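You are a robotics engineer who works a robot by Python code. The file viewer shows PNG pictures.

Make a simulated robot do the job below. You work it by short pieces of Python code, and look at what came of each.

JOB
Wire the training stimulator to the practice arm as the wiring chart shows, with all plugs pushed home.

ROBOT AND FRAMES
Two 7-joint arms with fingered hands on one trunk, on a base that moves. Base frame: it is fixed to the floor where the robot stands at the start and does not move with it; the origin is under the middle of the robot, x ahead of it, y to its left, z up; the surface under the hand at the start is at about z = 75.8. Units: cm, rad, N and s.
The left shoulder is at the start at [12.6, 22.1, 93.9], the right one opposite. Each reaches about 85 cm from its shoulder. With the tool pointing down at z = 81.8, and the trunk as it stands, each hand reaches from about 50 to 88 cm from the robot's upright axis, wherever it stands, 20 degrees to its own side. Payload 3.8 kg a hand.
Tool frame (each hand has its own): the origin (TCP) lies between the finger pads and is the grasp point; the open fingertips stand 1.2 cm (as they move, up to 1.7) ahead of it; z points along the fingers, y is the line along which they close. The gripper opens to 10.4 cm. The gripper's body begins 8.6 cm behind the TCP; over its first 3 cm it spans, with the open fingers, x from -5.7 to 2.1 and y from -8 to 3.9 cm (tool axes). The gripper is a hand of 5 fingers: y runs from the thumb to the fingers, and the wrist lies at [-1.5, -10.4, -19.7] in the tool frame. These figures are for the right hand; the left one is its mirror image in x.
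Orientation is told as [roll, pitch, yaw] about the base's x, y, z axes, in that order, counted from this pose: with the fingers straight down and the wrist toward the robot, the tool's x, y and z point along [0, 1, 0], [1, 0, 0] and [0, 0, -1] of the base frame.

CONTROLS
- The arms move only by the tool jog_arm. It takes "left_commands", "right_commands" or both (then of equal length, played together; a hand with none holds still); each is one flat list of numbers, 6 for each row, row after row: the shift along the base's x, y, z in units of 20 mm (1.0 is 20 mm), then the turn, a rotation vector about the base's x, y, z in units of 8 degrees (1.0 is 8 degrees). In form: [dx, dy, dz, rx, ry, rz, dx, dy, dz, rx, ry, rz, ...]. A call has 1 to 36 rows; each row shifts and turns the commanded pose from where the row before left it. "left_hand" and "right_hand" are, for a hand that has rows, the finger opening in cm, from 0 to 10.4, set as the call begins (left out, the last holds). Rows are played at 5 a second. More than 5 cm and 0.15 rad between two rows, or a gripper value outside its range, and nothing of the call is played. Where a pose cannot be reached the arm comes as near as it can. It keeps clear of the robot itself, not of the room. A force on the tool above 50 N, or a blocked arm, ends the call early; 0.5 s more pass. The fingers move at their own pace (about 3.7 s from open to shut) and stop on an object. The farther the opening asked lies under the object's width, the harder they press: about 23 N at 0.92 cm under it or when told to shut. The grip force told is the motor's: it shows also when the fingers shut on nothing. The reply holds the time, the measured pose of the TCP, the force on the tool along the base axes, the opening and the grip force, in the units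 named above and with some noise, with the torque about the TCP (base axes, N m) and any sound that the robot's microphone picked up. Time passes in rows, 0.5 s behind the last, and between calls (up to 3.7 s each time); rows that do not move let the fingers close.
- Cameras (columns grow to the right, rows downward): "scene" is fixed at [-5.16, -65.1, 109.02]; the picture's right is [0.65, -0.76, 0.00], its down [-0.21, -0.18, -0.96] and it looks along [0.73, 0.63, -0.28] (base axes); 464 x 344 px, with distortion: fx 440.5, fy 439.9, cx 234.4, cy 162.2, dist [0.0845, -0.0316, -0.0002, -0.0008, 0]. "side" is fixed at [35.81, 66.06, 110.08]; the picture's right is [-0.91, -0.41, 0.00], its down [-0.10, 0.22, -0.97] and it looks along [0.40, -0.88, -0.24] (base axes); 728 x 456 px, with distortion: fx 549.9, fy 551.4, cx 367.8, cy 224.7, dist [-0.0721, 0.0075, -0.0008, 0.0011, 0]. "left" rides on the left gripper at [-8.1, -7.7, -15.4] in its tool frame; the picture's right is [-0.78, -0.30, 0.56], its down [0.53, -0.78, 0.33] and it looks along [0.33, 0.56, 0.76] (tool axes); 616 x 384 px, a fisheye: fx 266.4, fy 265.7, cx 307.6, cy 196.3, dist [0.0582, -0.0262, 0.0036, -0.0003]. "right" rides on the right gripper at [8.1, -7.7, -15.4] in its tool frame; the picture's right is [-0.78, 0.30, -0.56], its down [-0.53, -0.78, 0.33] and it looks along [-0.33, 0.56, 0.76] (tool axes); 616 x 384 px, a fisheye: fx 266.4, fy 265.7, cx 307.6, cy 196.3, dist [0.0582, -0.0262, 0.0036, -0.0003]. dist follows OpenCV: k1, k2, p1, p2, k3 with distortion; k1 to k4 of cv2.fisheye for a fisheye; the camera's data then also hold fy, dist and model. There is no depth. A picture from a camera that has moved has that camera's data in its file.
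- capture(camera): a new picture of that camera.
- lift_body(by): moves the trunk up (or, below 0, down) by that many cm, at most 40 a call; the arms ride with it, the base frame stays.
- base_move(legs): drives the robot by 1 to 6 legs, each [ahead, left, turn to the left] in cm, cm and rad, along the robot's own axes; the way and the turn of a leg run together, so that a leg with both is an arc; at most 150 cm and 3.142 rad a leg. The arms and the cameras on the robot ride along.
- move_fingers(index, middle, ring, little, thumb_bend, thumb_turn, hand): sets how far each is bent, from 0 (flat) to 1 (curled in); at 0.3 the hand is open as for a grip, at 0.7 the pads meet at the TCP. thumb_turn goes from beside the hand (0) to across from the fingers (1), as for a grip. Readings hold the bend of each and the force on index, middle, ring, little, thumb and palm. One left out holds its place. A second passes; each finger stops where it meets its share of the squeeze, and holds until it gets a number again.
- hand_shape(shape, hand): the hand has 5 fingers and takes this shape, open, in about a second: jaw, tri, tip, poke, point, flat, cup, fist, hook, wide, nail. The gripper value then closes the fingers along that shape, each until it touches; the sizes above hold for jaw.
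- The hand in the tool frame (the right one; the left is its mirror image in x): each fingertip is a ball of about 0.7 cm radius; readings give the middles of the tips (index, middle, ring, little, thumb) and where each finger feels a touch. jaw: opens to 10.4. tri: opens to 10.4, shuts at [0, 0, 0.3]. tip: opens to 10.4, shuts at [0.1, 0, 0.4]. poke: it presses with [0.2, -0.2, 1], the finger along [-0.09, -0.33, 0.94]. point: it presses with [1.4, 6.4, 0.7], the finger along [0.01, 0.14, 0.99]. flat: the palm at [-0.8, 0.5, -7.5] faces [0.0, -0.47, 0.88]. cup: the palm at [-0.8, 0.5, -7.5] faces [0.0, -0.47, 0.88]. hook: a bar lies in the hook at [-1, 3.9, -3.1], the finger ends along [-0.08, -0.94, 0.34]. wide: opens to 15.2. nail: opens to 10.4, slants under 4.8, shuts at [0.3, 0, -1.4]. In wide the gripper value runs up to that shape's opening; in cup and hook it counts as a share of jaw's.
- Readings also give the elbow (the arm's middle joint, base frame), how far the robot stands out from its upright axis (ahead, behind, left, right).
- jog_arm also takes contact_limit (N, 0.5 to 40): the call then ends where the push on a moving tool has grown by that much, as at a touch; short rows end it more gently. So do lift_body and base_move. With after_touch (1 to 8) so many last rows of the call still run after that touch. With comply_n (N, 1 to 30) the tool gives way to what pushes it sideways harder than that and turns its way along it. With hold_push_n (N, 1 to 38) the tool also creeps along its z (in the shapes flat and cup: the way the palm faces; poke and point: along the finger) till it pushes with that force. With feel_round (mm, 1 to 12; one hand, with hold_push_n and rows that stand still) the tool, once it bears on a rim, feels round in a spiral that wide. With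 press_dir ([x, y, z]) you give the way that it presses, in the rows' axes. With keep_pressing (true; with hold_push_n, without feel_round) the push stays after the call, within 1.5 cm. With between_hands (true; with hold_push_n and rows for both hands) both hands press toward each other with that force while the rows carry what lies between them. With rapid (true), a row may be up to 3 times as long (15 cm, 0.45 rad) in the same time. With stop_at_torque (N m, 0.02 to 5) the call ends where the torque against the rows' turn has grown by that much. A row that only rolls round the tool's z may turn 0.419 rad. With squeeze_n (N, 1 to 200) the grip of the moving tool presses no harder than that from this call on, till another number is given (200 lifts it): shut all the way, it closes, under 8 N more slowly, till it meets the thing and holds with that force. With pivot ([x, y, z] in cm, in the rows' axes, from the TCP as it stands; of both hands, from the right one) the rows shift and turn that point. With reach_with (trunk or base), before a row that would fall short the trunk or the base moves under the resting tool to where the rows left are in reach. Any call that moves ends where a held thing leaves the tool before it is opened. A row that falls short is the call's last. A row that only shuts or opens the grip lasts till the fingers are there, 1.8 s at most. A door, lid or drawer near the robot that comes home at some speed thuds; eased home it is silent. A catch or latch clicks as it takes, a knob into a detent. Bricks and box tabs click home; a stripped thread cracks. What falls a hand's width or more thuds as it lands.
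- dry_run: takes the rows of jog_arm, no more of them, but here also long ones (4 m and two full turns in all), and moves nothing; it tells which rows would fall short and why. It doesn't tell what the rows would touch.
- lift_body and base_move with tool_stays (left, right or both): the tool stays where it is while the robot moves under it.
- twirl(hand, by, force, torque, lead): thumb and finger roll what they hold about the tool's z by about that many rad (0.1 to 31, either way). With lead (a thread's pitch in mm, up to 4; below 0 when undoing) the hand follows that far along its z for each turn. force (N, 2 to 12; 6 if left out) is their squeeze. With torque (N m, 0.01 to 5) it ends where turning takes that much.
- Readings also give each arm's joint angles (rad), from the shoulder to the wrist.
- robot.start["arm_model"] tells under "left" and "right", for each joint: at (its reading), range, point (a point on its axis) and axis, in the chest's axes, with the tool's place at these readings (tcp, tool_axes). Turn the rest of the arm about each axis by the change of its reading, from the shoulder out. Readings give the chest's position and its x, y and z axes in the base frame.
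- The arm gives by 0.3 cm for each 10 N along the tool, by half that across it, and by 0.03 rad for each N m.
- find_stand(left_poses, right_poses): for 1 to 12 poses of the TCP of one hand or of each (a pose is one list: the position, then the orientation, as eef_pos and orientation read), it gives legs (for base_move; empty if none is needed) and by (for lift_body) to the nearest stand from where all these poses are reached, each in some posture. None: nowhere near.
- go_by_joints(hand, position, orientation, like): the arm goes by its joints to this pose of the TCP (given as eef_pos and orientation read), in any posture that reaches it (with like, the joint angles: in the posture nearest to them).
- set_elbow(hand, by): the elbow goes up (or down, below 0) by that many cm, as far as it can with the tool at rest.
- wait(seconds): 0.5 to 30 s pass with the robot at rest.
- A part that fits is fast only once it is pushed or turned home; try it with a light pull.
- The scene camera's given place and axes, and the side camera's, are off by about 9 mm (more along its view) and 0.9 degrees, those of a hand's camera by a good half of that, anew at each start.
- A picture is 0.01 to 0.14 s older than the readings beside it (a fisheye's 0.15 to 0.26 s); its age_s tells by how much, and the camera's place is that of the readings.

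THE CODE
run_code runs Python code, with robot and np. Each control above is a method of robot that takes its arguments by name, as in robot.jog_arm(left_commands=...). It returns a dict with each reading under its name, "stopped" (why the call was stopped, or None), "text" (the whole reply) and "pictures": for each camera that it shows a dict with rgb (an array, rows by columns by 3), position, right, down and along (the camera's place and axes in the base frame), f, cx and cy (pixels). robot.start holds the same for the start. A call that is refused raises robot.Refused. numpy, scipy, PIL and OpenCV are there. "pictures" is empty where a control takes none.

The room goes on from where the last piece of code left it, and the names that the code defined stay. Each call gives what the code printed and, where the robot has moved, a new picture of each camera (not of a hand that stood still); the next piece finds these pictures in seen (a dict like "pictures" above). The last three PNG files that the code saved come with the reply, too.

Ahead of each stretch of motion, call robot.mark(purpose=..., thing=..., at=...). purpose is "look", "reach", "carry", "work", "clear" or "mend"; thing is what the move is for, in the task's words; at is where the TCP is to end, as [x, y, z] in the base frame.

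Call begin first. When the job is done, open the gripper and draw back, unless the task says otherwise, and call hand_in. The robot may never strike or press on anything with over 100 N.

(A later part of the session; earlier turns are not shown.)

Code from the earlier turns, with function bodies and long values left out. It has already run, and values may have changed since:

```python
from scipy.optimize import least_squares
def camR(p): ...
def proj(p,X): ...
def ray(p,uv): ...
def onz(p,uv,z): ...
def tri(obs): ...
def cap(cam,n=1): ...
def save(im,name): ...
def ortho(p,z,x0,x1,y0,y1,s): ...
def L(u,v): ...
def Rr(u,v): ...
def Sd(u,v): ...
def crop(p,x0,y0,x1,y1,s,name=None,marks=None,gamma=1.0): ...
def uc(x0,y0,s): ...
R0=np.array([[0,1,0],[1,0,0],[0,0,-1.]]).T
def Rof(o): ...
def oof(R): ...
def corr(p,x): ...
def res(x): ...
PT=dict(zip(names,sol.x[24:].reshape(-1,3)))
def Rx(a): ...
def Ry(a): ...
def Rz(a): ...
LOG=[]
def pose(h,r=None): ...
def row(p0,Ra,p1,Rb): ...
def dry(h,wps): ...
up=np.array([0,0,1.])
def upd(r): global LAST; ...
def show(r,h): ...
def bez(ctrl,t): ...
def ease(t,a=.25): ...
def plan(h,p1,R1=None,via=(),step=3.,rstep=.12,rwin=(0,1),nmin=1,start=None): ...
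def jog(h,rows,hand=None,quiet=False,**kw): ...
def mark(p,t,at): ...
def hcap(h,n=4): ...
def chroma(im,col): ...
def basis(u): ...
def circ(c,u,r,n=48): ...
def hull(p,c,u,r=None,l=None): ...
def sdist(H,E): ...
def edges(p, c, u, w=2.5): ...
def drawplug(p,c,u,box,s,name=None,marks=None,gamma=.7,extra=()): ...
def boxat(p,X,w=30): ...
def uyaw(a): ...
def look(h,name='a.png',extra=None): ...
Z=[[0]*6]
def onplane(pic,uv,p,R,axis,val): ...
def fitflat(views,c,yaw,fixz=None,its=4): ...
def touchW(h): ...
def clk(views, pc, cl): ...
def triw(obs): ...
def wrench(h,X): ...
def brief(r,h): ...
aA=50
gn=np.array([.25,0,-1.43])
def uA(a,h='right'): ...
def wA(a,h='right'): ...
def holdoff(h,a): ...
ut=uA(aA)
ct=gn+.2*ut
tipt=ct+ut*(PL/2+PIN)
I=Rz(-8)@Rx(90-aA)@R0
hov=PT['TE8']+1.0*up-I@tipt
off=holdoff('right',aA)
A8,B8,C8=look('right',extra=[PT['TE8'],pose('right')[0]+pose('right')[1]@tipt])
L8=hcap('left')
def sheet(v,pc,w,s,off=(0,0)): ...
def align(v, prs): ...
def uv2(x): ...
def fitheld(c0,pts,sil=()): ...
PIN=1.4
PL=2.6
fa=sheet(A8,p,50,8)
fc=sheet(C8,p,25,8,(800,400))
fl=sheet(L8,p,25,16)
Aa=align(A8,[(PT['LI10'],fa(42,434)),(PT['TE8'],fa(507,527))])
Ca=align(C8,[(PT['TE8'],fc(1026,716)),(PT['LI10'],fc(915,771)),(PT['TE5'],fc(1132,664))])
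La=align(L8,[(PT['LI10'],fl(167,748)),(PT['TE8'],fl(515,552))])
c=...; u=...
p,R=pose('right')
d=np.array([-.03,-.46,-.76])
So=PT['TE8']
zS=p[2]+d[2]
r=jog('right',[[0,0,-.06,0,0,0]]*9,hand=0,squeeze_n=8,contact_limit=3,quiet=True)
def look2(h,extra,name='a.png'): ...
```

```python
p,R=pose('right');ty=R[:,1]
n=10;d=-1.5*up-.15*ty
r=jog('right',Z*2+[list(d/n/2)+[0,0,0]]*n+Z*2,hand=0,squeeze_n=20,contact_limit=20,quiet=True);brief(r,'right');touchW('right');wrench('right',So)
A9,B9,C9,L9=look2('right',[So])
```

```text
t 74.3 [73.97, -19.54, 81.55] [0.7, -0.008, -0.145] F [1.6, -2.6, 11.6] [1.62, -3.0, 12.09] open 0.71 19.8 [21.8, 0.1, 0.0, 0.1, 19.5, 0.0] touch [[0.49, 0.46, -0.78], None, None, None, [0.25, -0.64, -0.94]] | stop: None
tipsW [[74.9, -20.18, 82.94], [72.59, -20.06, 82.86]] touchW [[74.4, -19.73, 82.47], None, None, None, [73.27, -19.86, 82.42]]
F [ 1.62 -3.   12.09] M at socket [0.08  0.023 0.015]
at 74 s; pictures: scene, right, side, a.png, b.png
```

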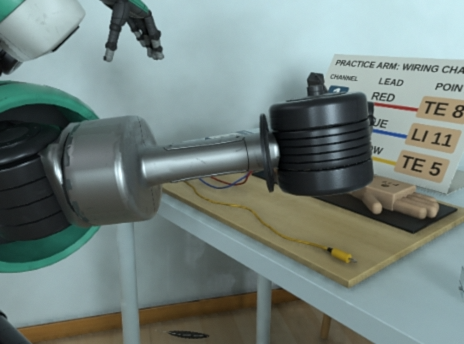

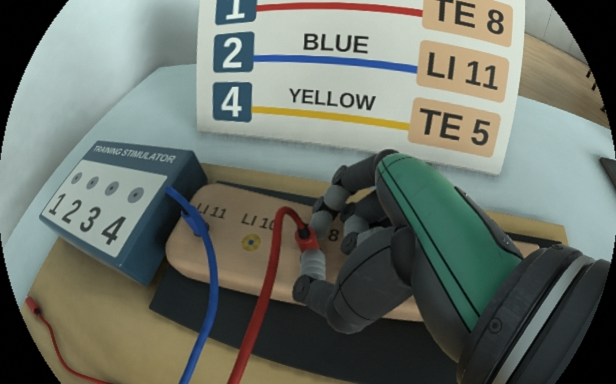

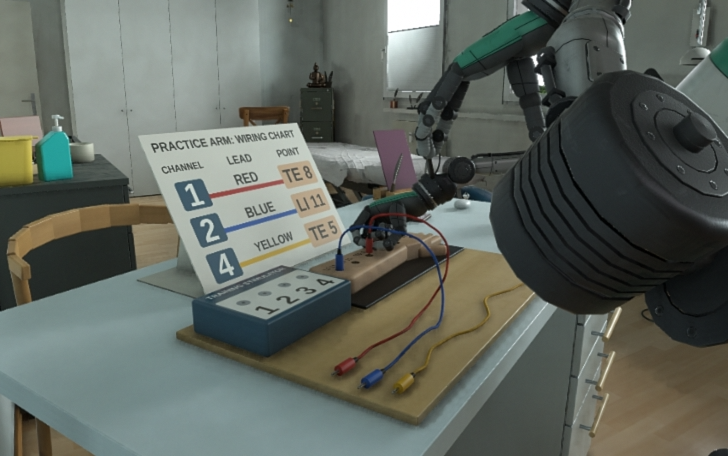

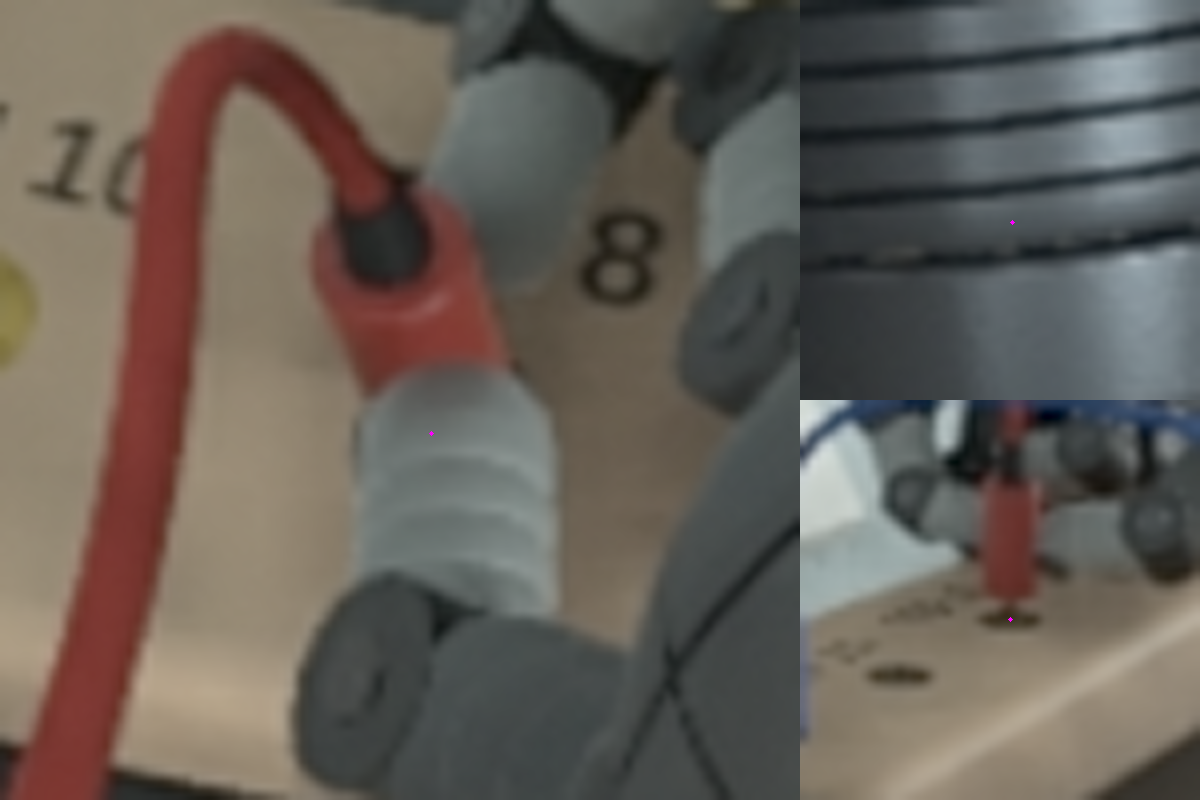

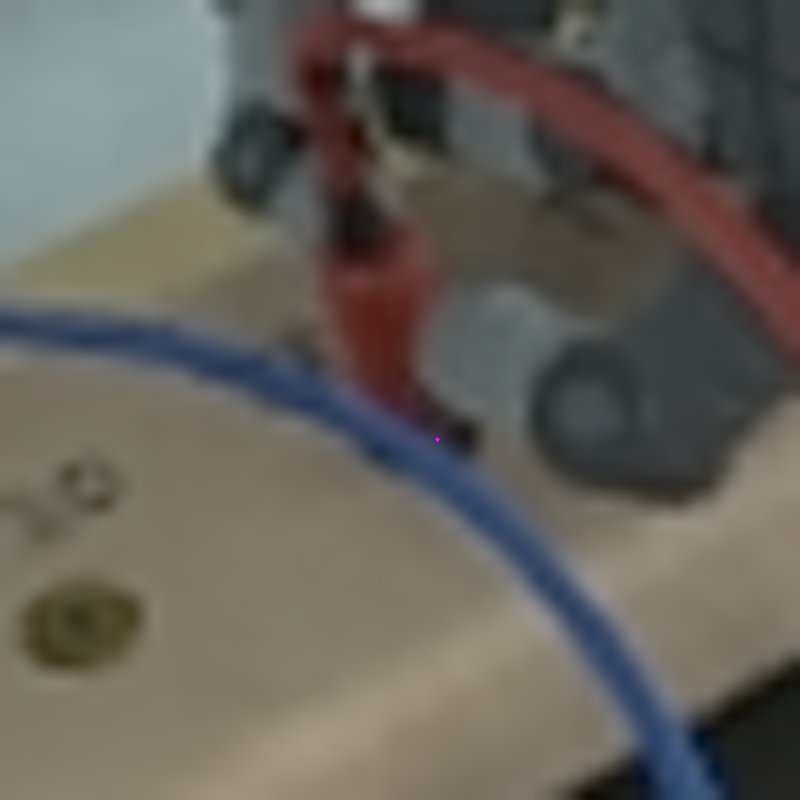

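```python
n=6;d=np.array([.05,-.22,-.75])
r=jog('right',[list(d/n/2)+[0,0,0]]*n+Z*2,quiet=True);brief(r,'right');touchW('right');wrench('right',So)
A9,B9,C9,L9=look2('right',[So])
```

```text
t 76.0 [74.02, -19.85, 81.0] [0.697, -0.009, -0.146] F [-0.6, -3.4, 13.5] [1.21, -2.62, 12.74] open 0.76 20.7 [19.3, 0.1, 0.0, 2.3, 19.5, 0.0] touch [[0.56, 0.52, -0.81], None, None, [-4.78, 0.94, -3.99], [0.37, -0.68, -0.8]] | stop: None
tipsW [[74.94, -20.49, 82.39], [72.69, -20.3, 82.58]] touchW [[74.51, -20.01, 81.99], None, None, [74.04, -26.15, 81.0], [73.31, -19.98, 81.84]]
F [ 1.21 -2.62 12.74] M at socket [-0.144  0.058 -0.051]
at 76 s; pictures: scene, right, side, a.png, b.png
```

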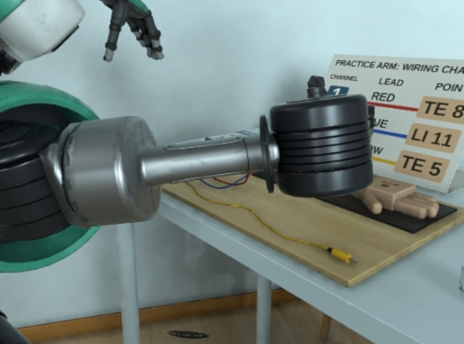

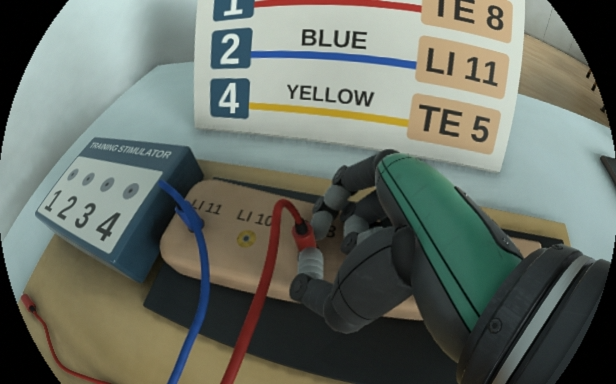

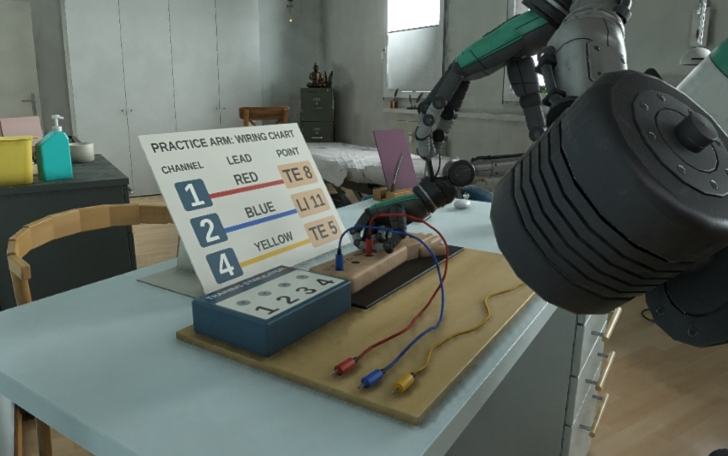

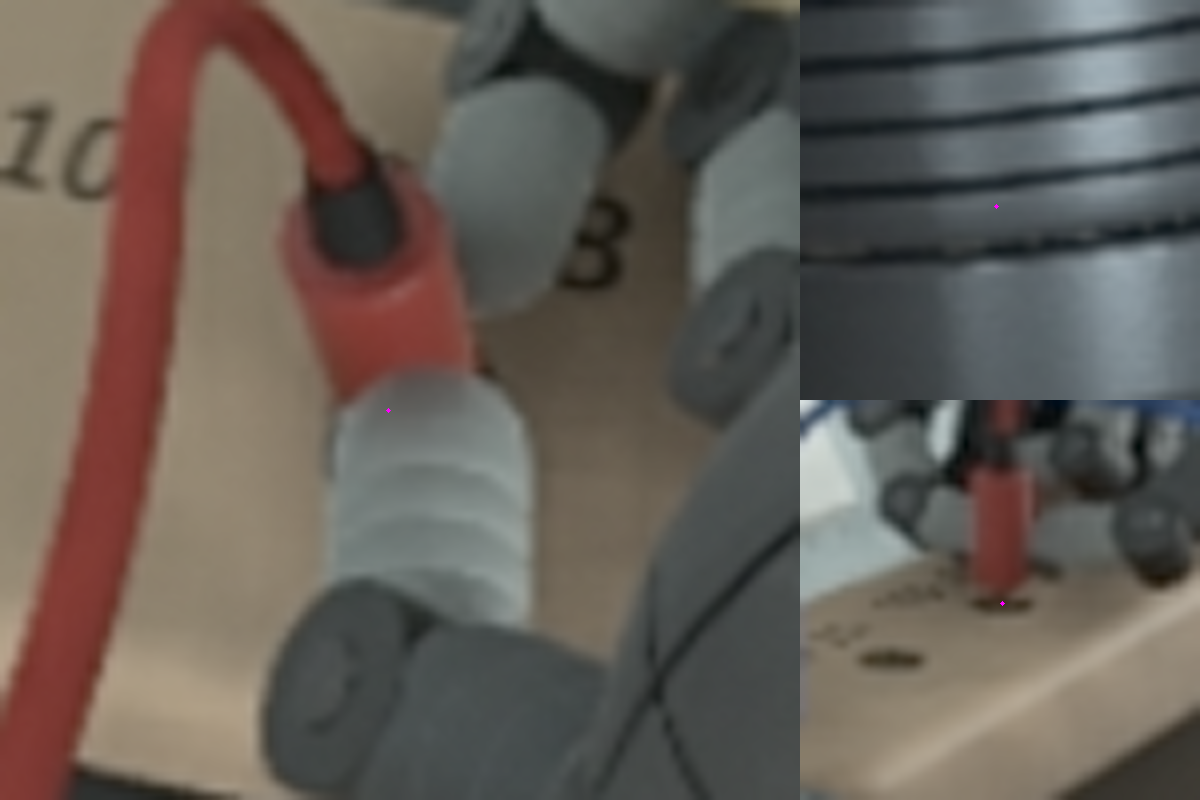

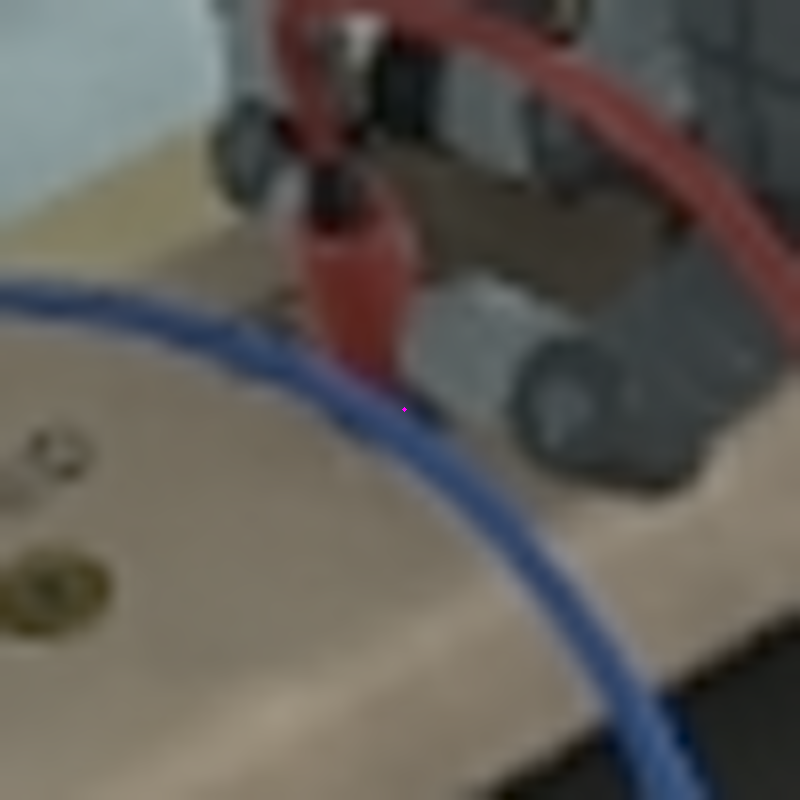

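```python
p,R=pose('right');w=R@wA(aA)
mark('mend','red lead plug in TE 8, grip anew',p+.7*w+.7*up)
r=jog('right',[[0,0,.13,0,0,0]]*3,quiet=True);brief(r,'right')
p,R=pose('right');pc=p+R@gn;print(pc)
I=Rz(-8)@Rx(35)@R0
goal=np.array([73.93,-19.72,83.15])
rows=plan('right',goal-I@gn,I,step=.4,rstep=.04)
r=jog('right',np.vstack([Z*2,rows,Z]),hand=2.0,quiet=True);brief(r,'right');touchW('right')
p,R=pose('right')
A9,B9,C9,L9=look2('right',[So,p+R@gn])
```

```text
t 76.9 [74.0, -19.86, 81.04] [0.694, 0.001, -0.144] F [0.3, -2.6, 1.4] None open 0.69 20.2 [17.5, 0.0, 0.0, 0.2, 16.9, 0.0] touch [[0.55, 0.56, -0.88], None, None, None, [0.38, -0.68, -0.84]] | stop: None
[ 73.89756831 -20.57518194  82.29913563]
t 79.8 [74.11, -18.97, 81.6] [0.612, -0.001, -0.137] F [0.0, 0.8, -0.1] None open 1.96 0.1 [0.0, 0.1, 0.1, 0.0, 0.1, 0.0] touch None | stop: None
tipsW [[75.63, -19.75, 82.86], [72.23, -19.32, 83.03]] touchW None
at 80 s; pictures: scene, right, side, a.png, b.png
```

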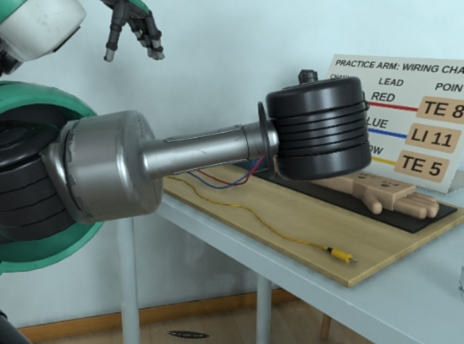

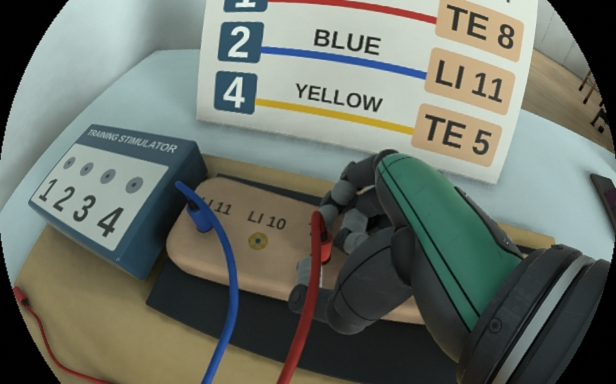

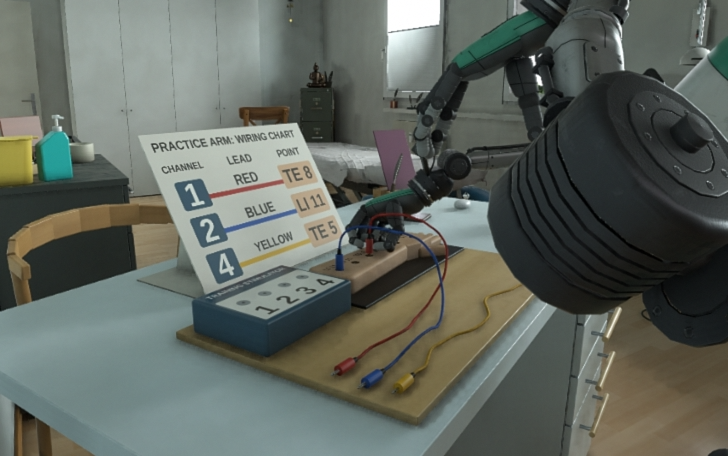

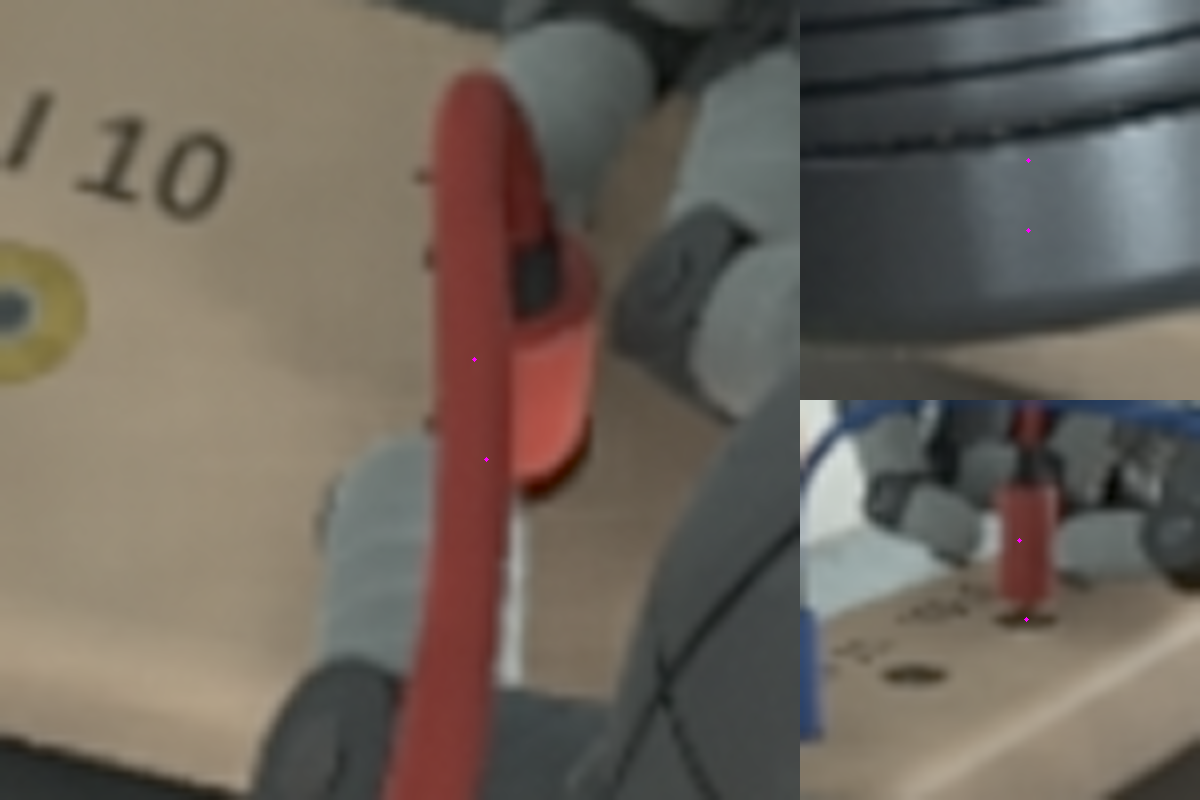

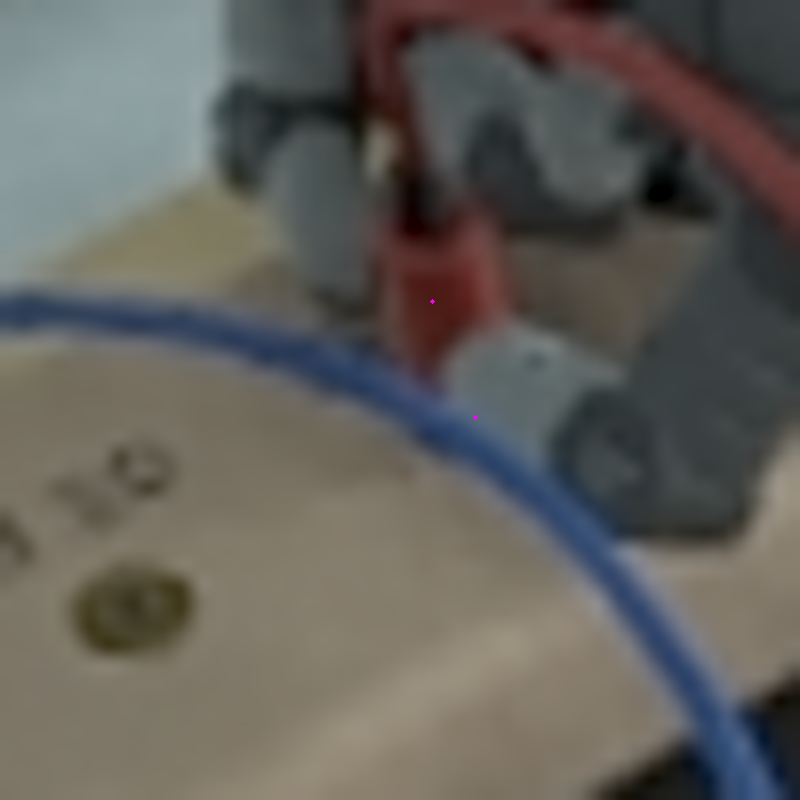

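```python
d=np.array([-.12,-.28,.25])
r=jog('right',[list(d/4)+[0,0,0]]*2+Z*5,hand=0,squeeze_n=23,quiet=True);brief(r,'right');touchW('right');wrench('right',So);print(holdoff('right',55))
p,R=pose('right')
A9,B9,C9,L9=look2('right',[So,p+R@gn])
```

```text
t 81.6 [73.8, -19.3, 81.74] [0.614, -0.002, -0.136] F [0.4, -0.1, 0.1] [0.73, 0.19, 0.21] open 0.92 22.9 [18.6, 0.0, 0.0, 0.0, 17.5, 0.0] touch [[0.01, 0.67, -0.85], None, None, None, [0.06, -0.46, -1.08]] | stop: None
tipsW [[74.96, -20.03, 82.97], [72.68, -19.85, 83.22]] touchW [[74.4, -19.87, 82.44], None, None, None, [73.26, -19.81, 82.66]]
F [0.73 0.19 0.21] M at socket [-0.    -0.015  0.026]
0.09059535338110314
at 82 s; pictures: scene, right, side, a.png, b.png
```

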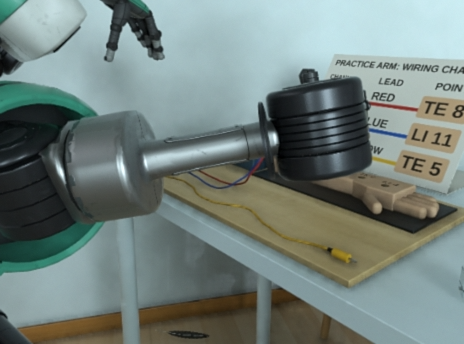

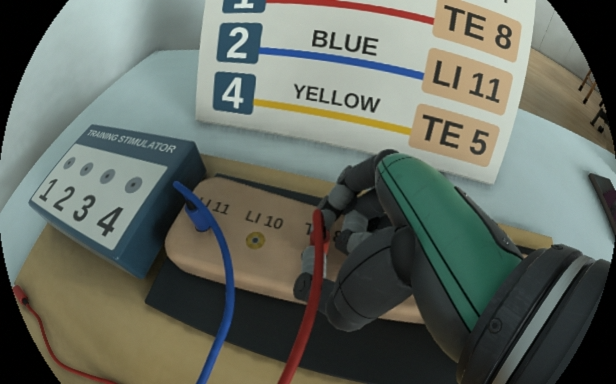

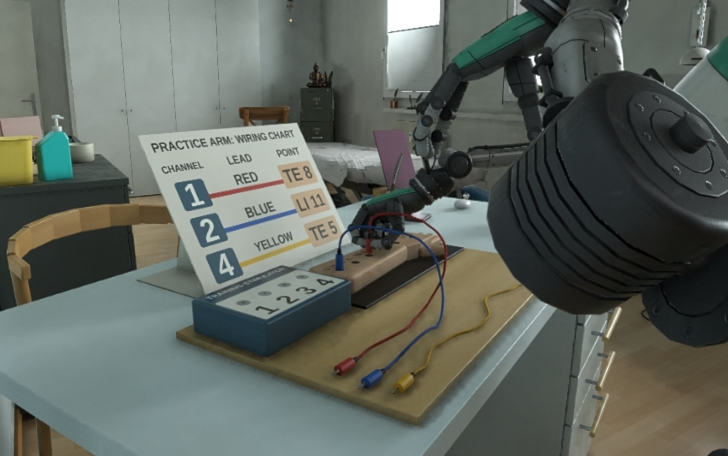

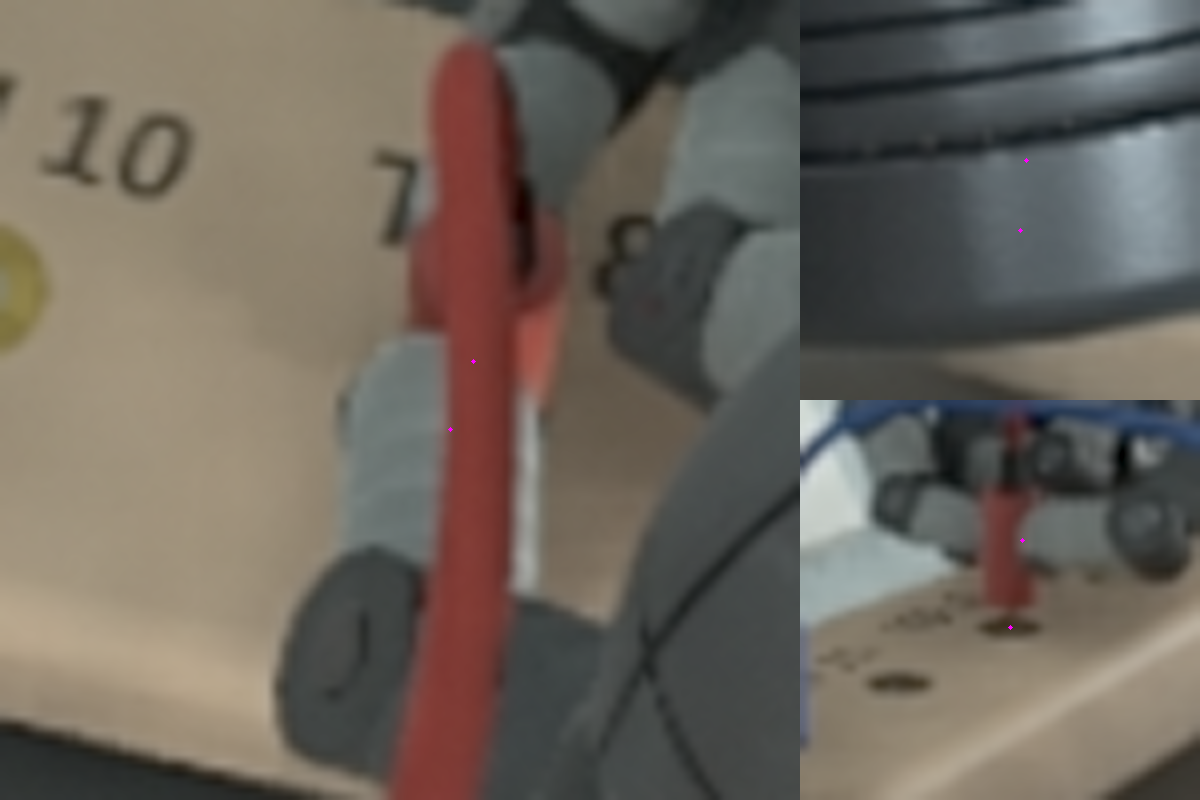

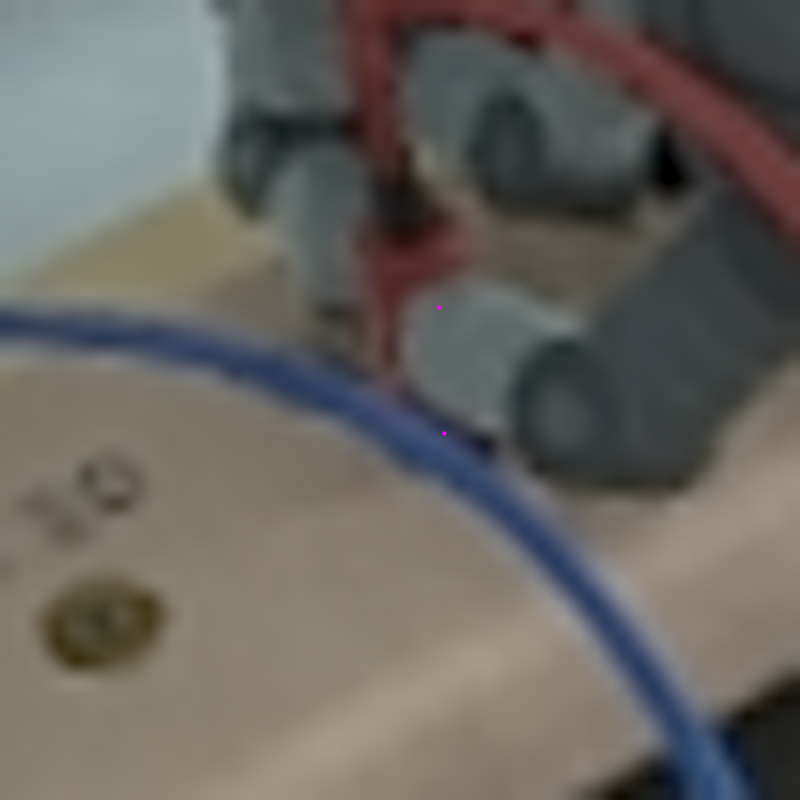

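```python
p,R=pose('right');mark('work','red lead plug into point TE 8',p-.6*up)
n=5;d=np.array([-.05,0,-1.8])
r=jog('right',[list(d/n/2)+[0,0,0]]*n+Z*2,quiet=True);brief(r,'right');touchW('right');wrench('right',So);print(holdoff('right',55))
p,R=pose('right')
A9,B9,C9,L9=look2('right',[So,p+R@gn])
```

```text
t 83.1 [74.01, -19.25, 81.07] [0.618, -0.015, -0.136] F [2.0, -0.4, 14.0] [1.93, -1.2, 13.15] open 0.97 23.0 [23.7, 0.0, 0.0, 0.0, 21.5, 0.0] touch [[0.02, 0.75, -0.92], None, None, None, [0.11, -0.46, -0.96]] | stop: None
  >> heard: snap
tipsW [[75.15, -19.87, 82.42], [72.89, -19.72, 82.55]] touchW [[74.67, -19.86, 81.84], None, None, None, [73.48, -19.65, 81.91]]
F [ 1.93 -1.2  13.15] M at socket [-0.014 -0.07  -0.011]
0.1295093256185491
at 83 s; pictures: scene, right, side, a.png, b.png
```

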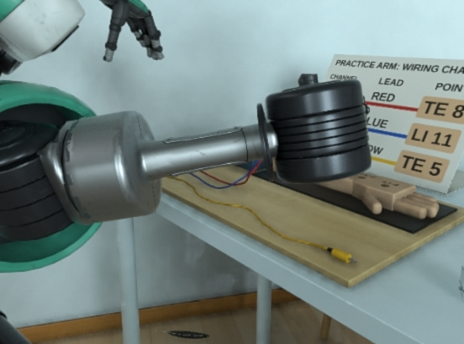

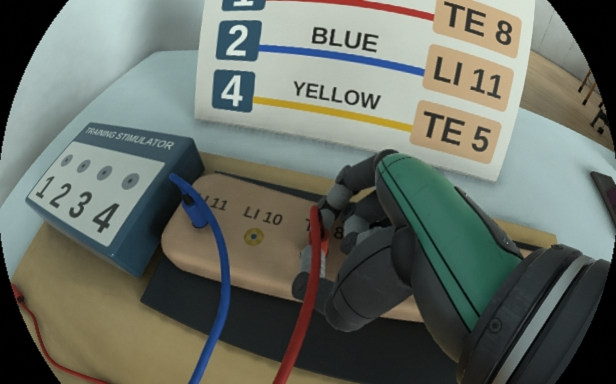

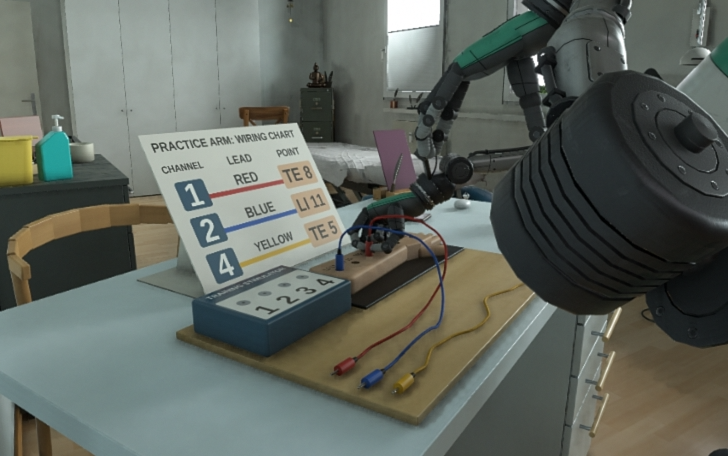

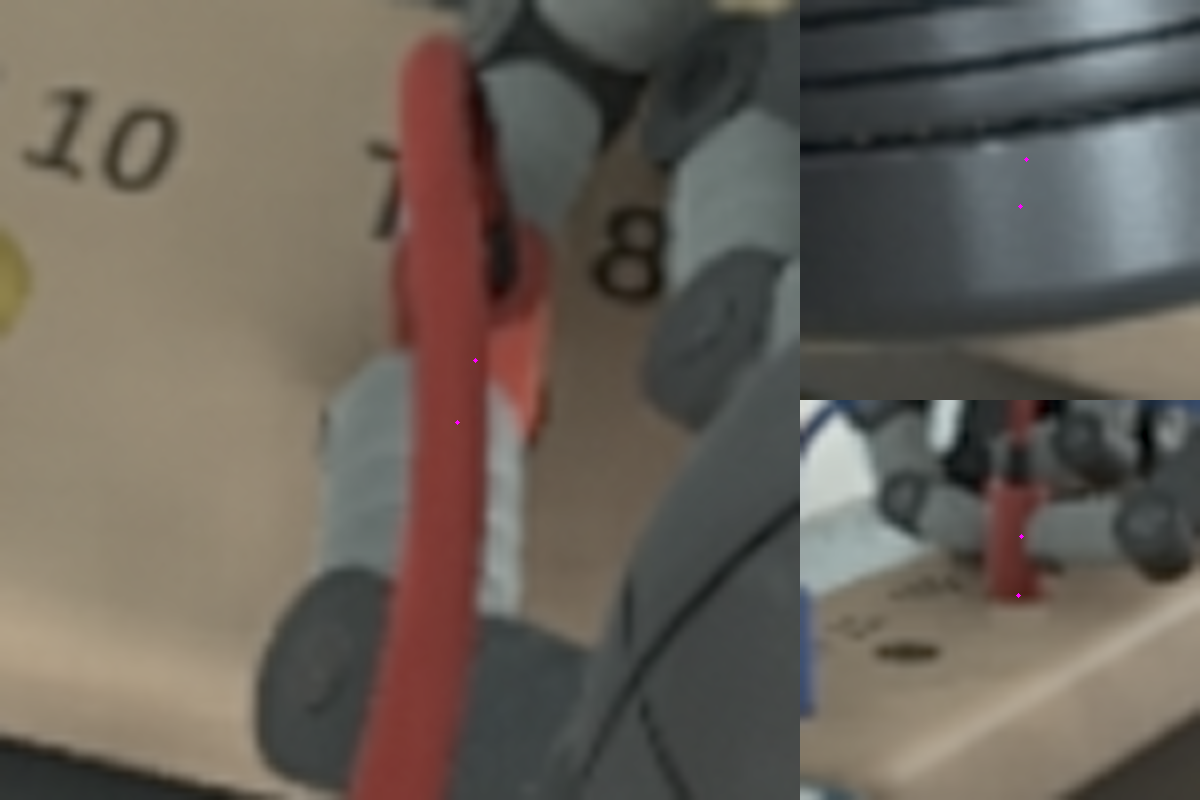

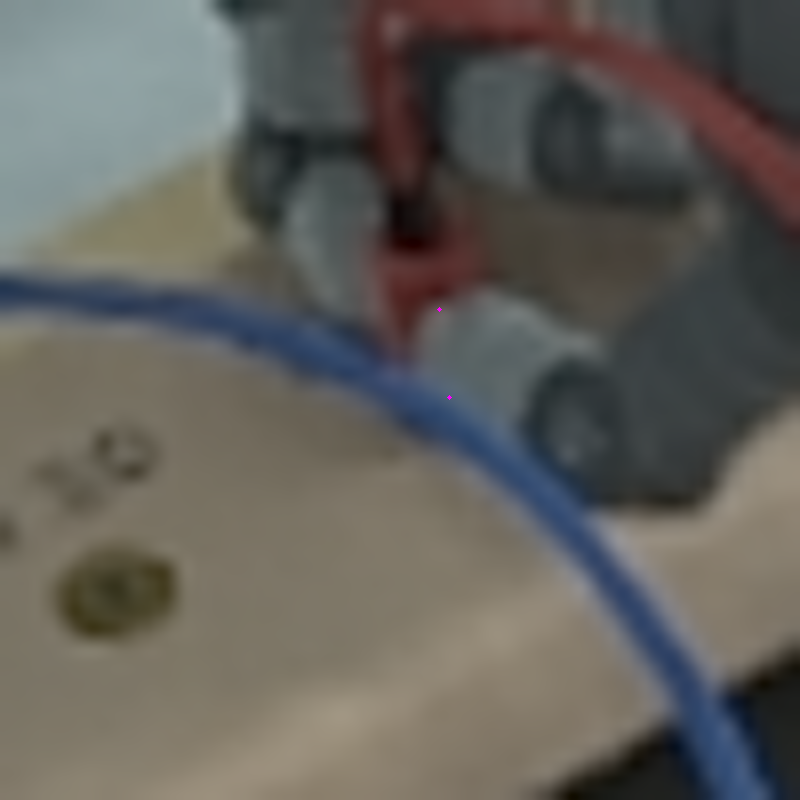

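```python
def pulltest(h,thing):
    mark('work','light pull on '+thing,pose(h)[0]+.3*up)
    dz=(LOG[-1][h+'_mean force'][2]+2.2)*.074
    r=jog(h,[[0,0,dz/8,0,0,0]]*4+Z*2,quiet=True);brief(r,h)
    if r[h+'_mean force'][2]>-1.0:
        dz=min((r[h+'_mean force'][2]+2.2)*.065,.35)
        r=jog(h,[[0,0,dz/2,0,0,0]]+Z*2,quiet=True);brief(r,h)
    return r[h+'_mean force'][2]<-1.0
x,Es=fitflat([B9],[47.3,-39.1,77.68],-98,77.68);print(x[:3].round(2),np.degrees(x[3]).round(1));xY=x
ok=pulltest('right','the red plug in TE 8')
if ok:
    p,R=pose('right');q=p+[-1.5,-10,6.5]
    mark('clear','red lead plug in TE 8',q)
    r=jog('right',np.vstack([Z*4,plan('right',q,R,via=[p+[-.7,-5,1.5]],step=2.4)]),hand=2.4,squeeze_n=7,quiet=True);brief(r,'right')
C9=hcap('side');Lc=hcap('left');crop(Lc,300,0,616,290,4,'b.png',gamma=.7);crop(C9,280,180,480,330,6,'a.png',gamma=.7)
drawplug(B9,xY[:3],uyaw(xY[3]),boxat(B9,xY[:3],20),10,'c.png');
```

```text
[ 47.57 -38.96  77.68] -101.9
t 84.4 [74.0, -19.2, 81.01] [0.612, -0.003, -0.138] F [1.6, -0.4, -0.2] [1.9, -0.1, 0.11] open 0.86 23.1 [18.6, 0.0, 0.0, 0.0, 16.8, 0.0] touch [[-0.01, 0.74, -0.83], None, None, None, [0.07, -0.54, -1.12]] | stop: None
t 85.1 [74.01, -19.19, 81.04] [0.612, -0.003, -0.136] F [1.6, 1.3, 0.7] [1.75, 0.64, 0.07] open 0.86 23.3 [19.1, 0.0, 0.0, 0.0, 17.5, 0.1] touch [[0.05, 0.71, -0.91], None, None, None, [0.09, -0.5, -1.14]] | stop: None
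at 85 s; pictures: scene, side, b.png, a.png, c.png
```

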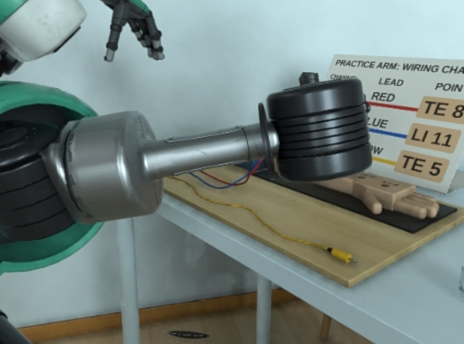

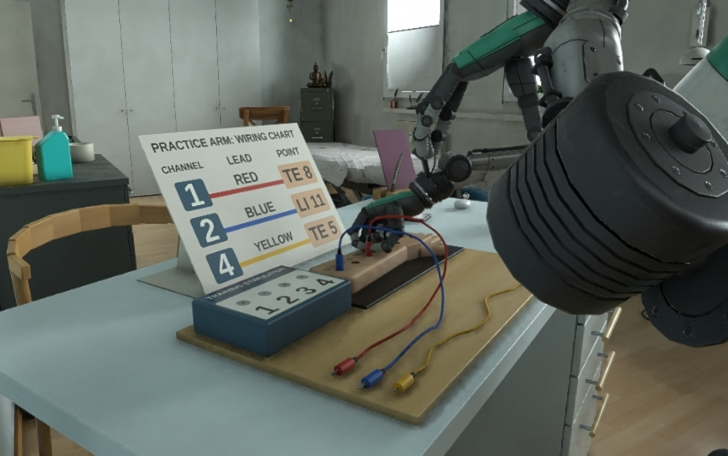

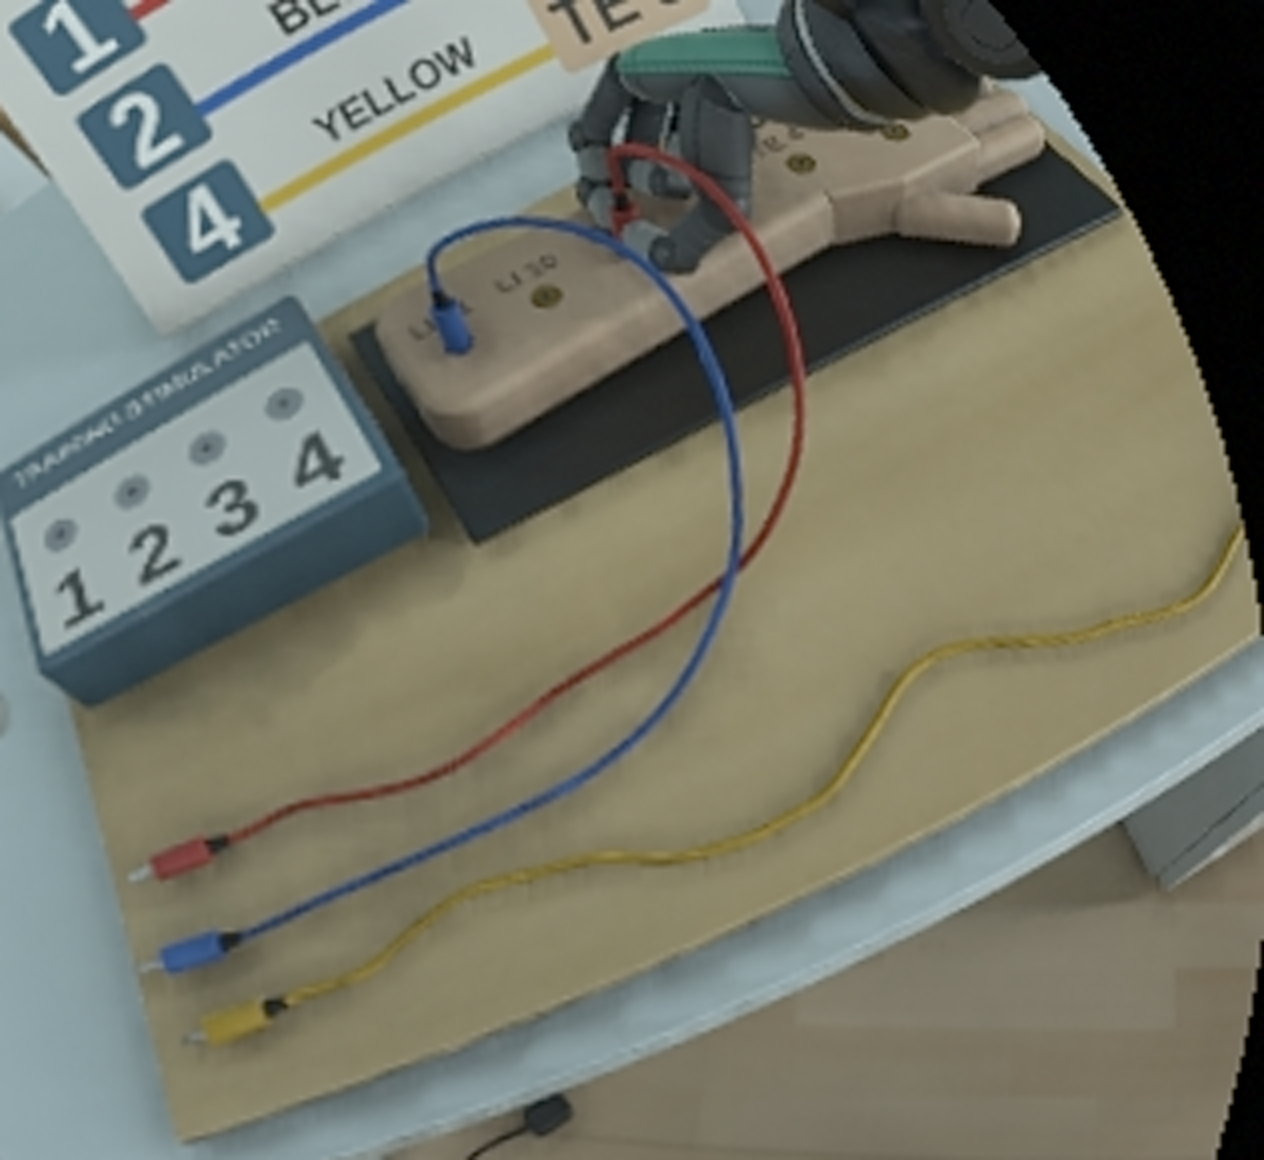

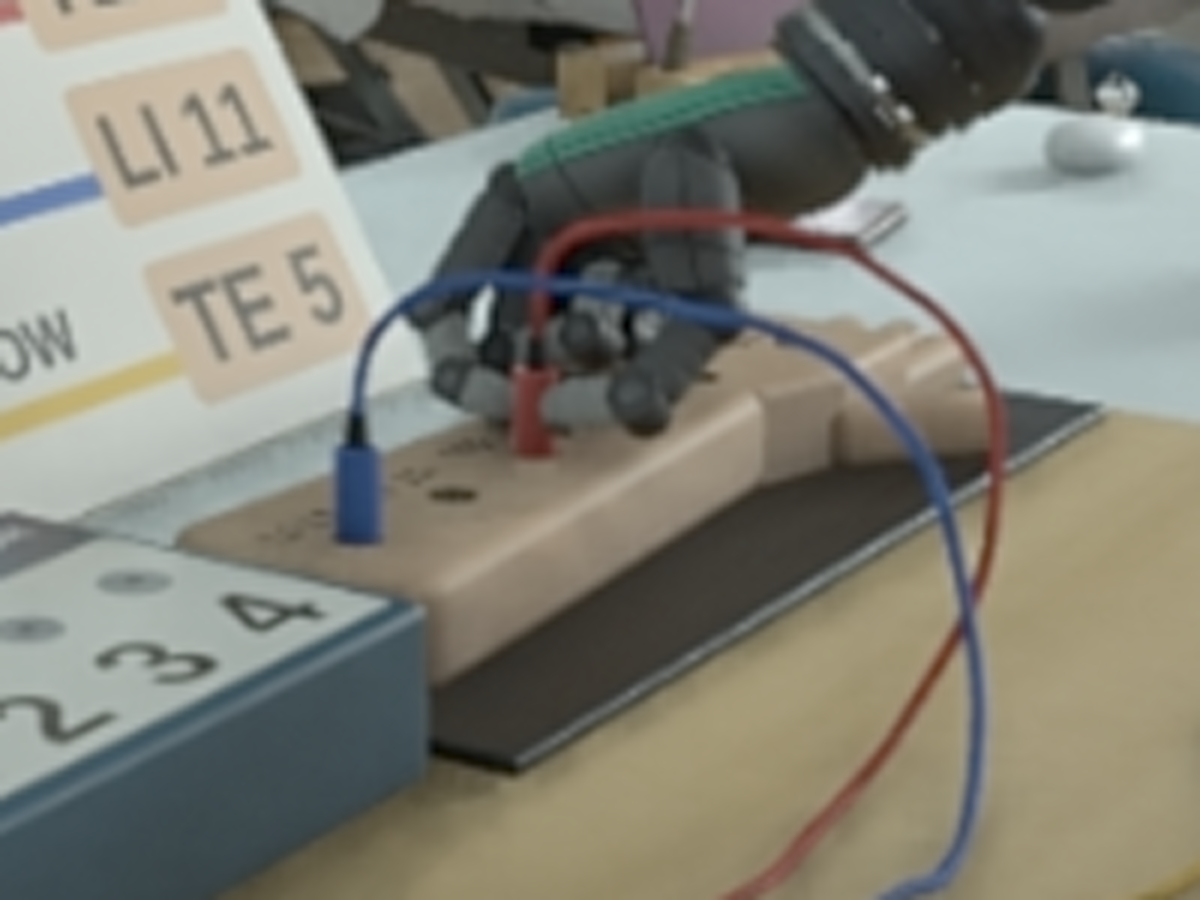

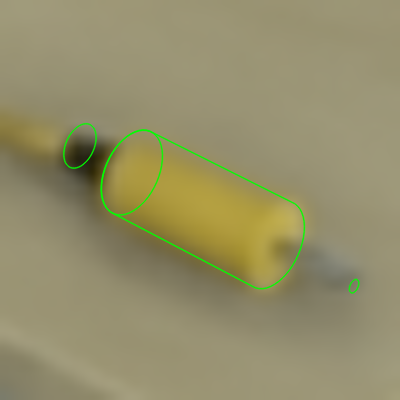

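```python
r=jog('right',[[0,0,.06,0,0,0]]*2+Z*2,quiet=True);brief(r,'right')
if r['right_mean force'][2]<-1:
    p,R=pose('right');q=p+[-1.5,-10,6.5]
    mark('clear','red lead plug in TE 8',q)
    r=jog('right',np.vstack([Z*4,plan('right',q,R,via=[p+[-.7,-5,1.5]],step=2.4)]),hand=2.4,squeeze_n=7,quiet=True);brief(r,'right')
C9=hcap('side');crop(C9,280,180,480,330,6,'a.png',gamma=.7);
```

```text
t 86.9 [74.03, -19.25, 81.37] [0.613, -0.002, -0.138] F [2.0, 1.3, -0.8] [1.38, 0.76, -0.46] open 0.77 23.1 [18.4, 0.0, 0.0, 0.1, 15.5, 0.0] touch [[-0.01, 0.7, -0.94], None, None, None, [0.07, -0.48, -1.26]] | stop: None
at 87 s; pictures: scene, side, a.png
```

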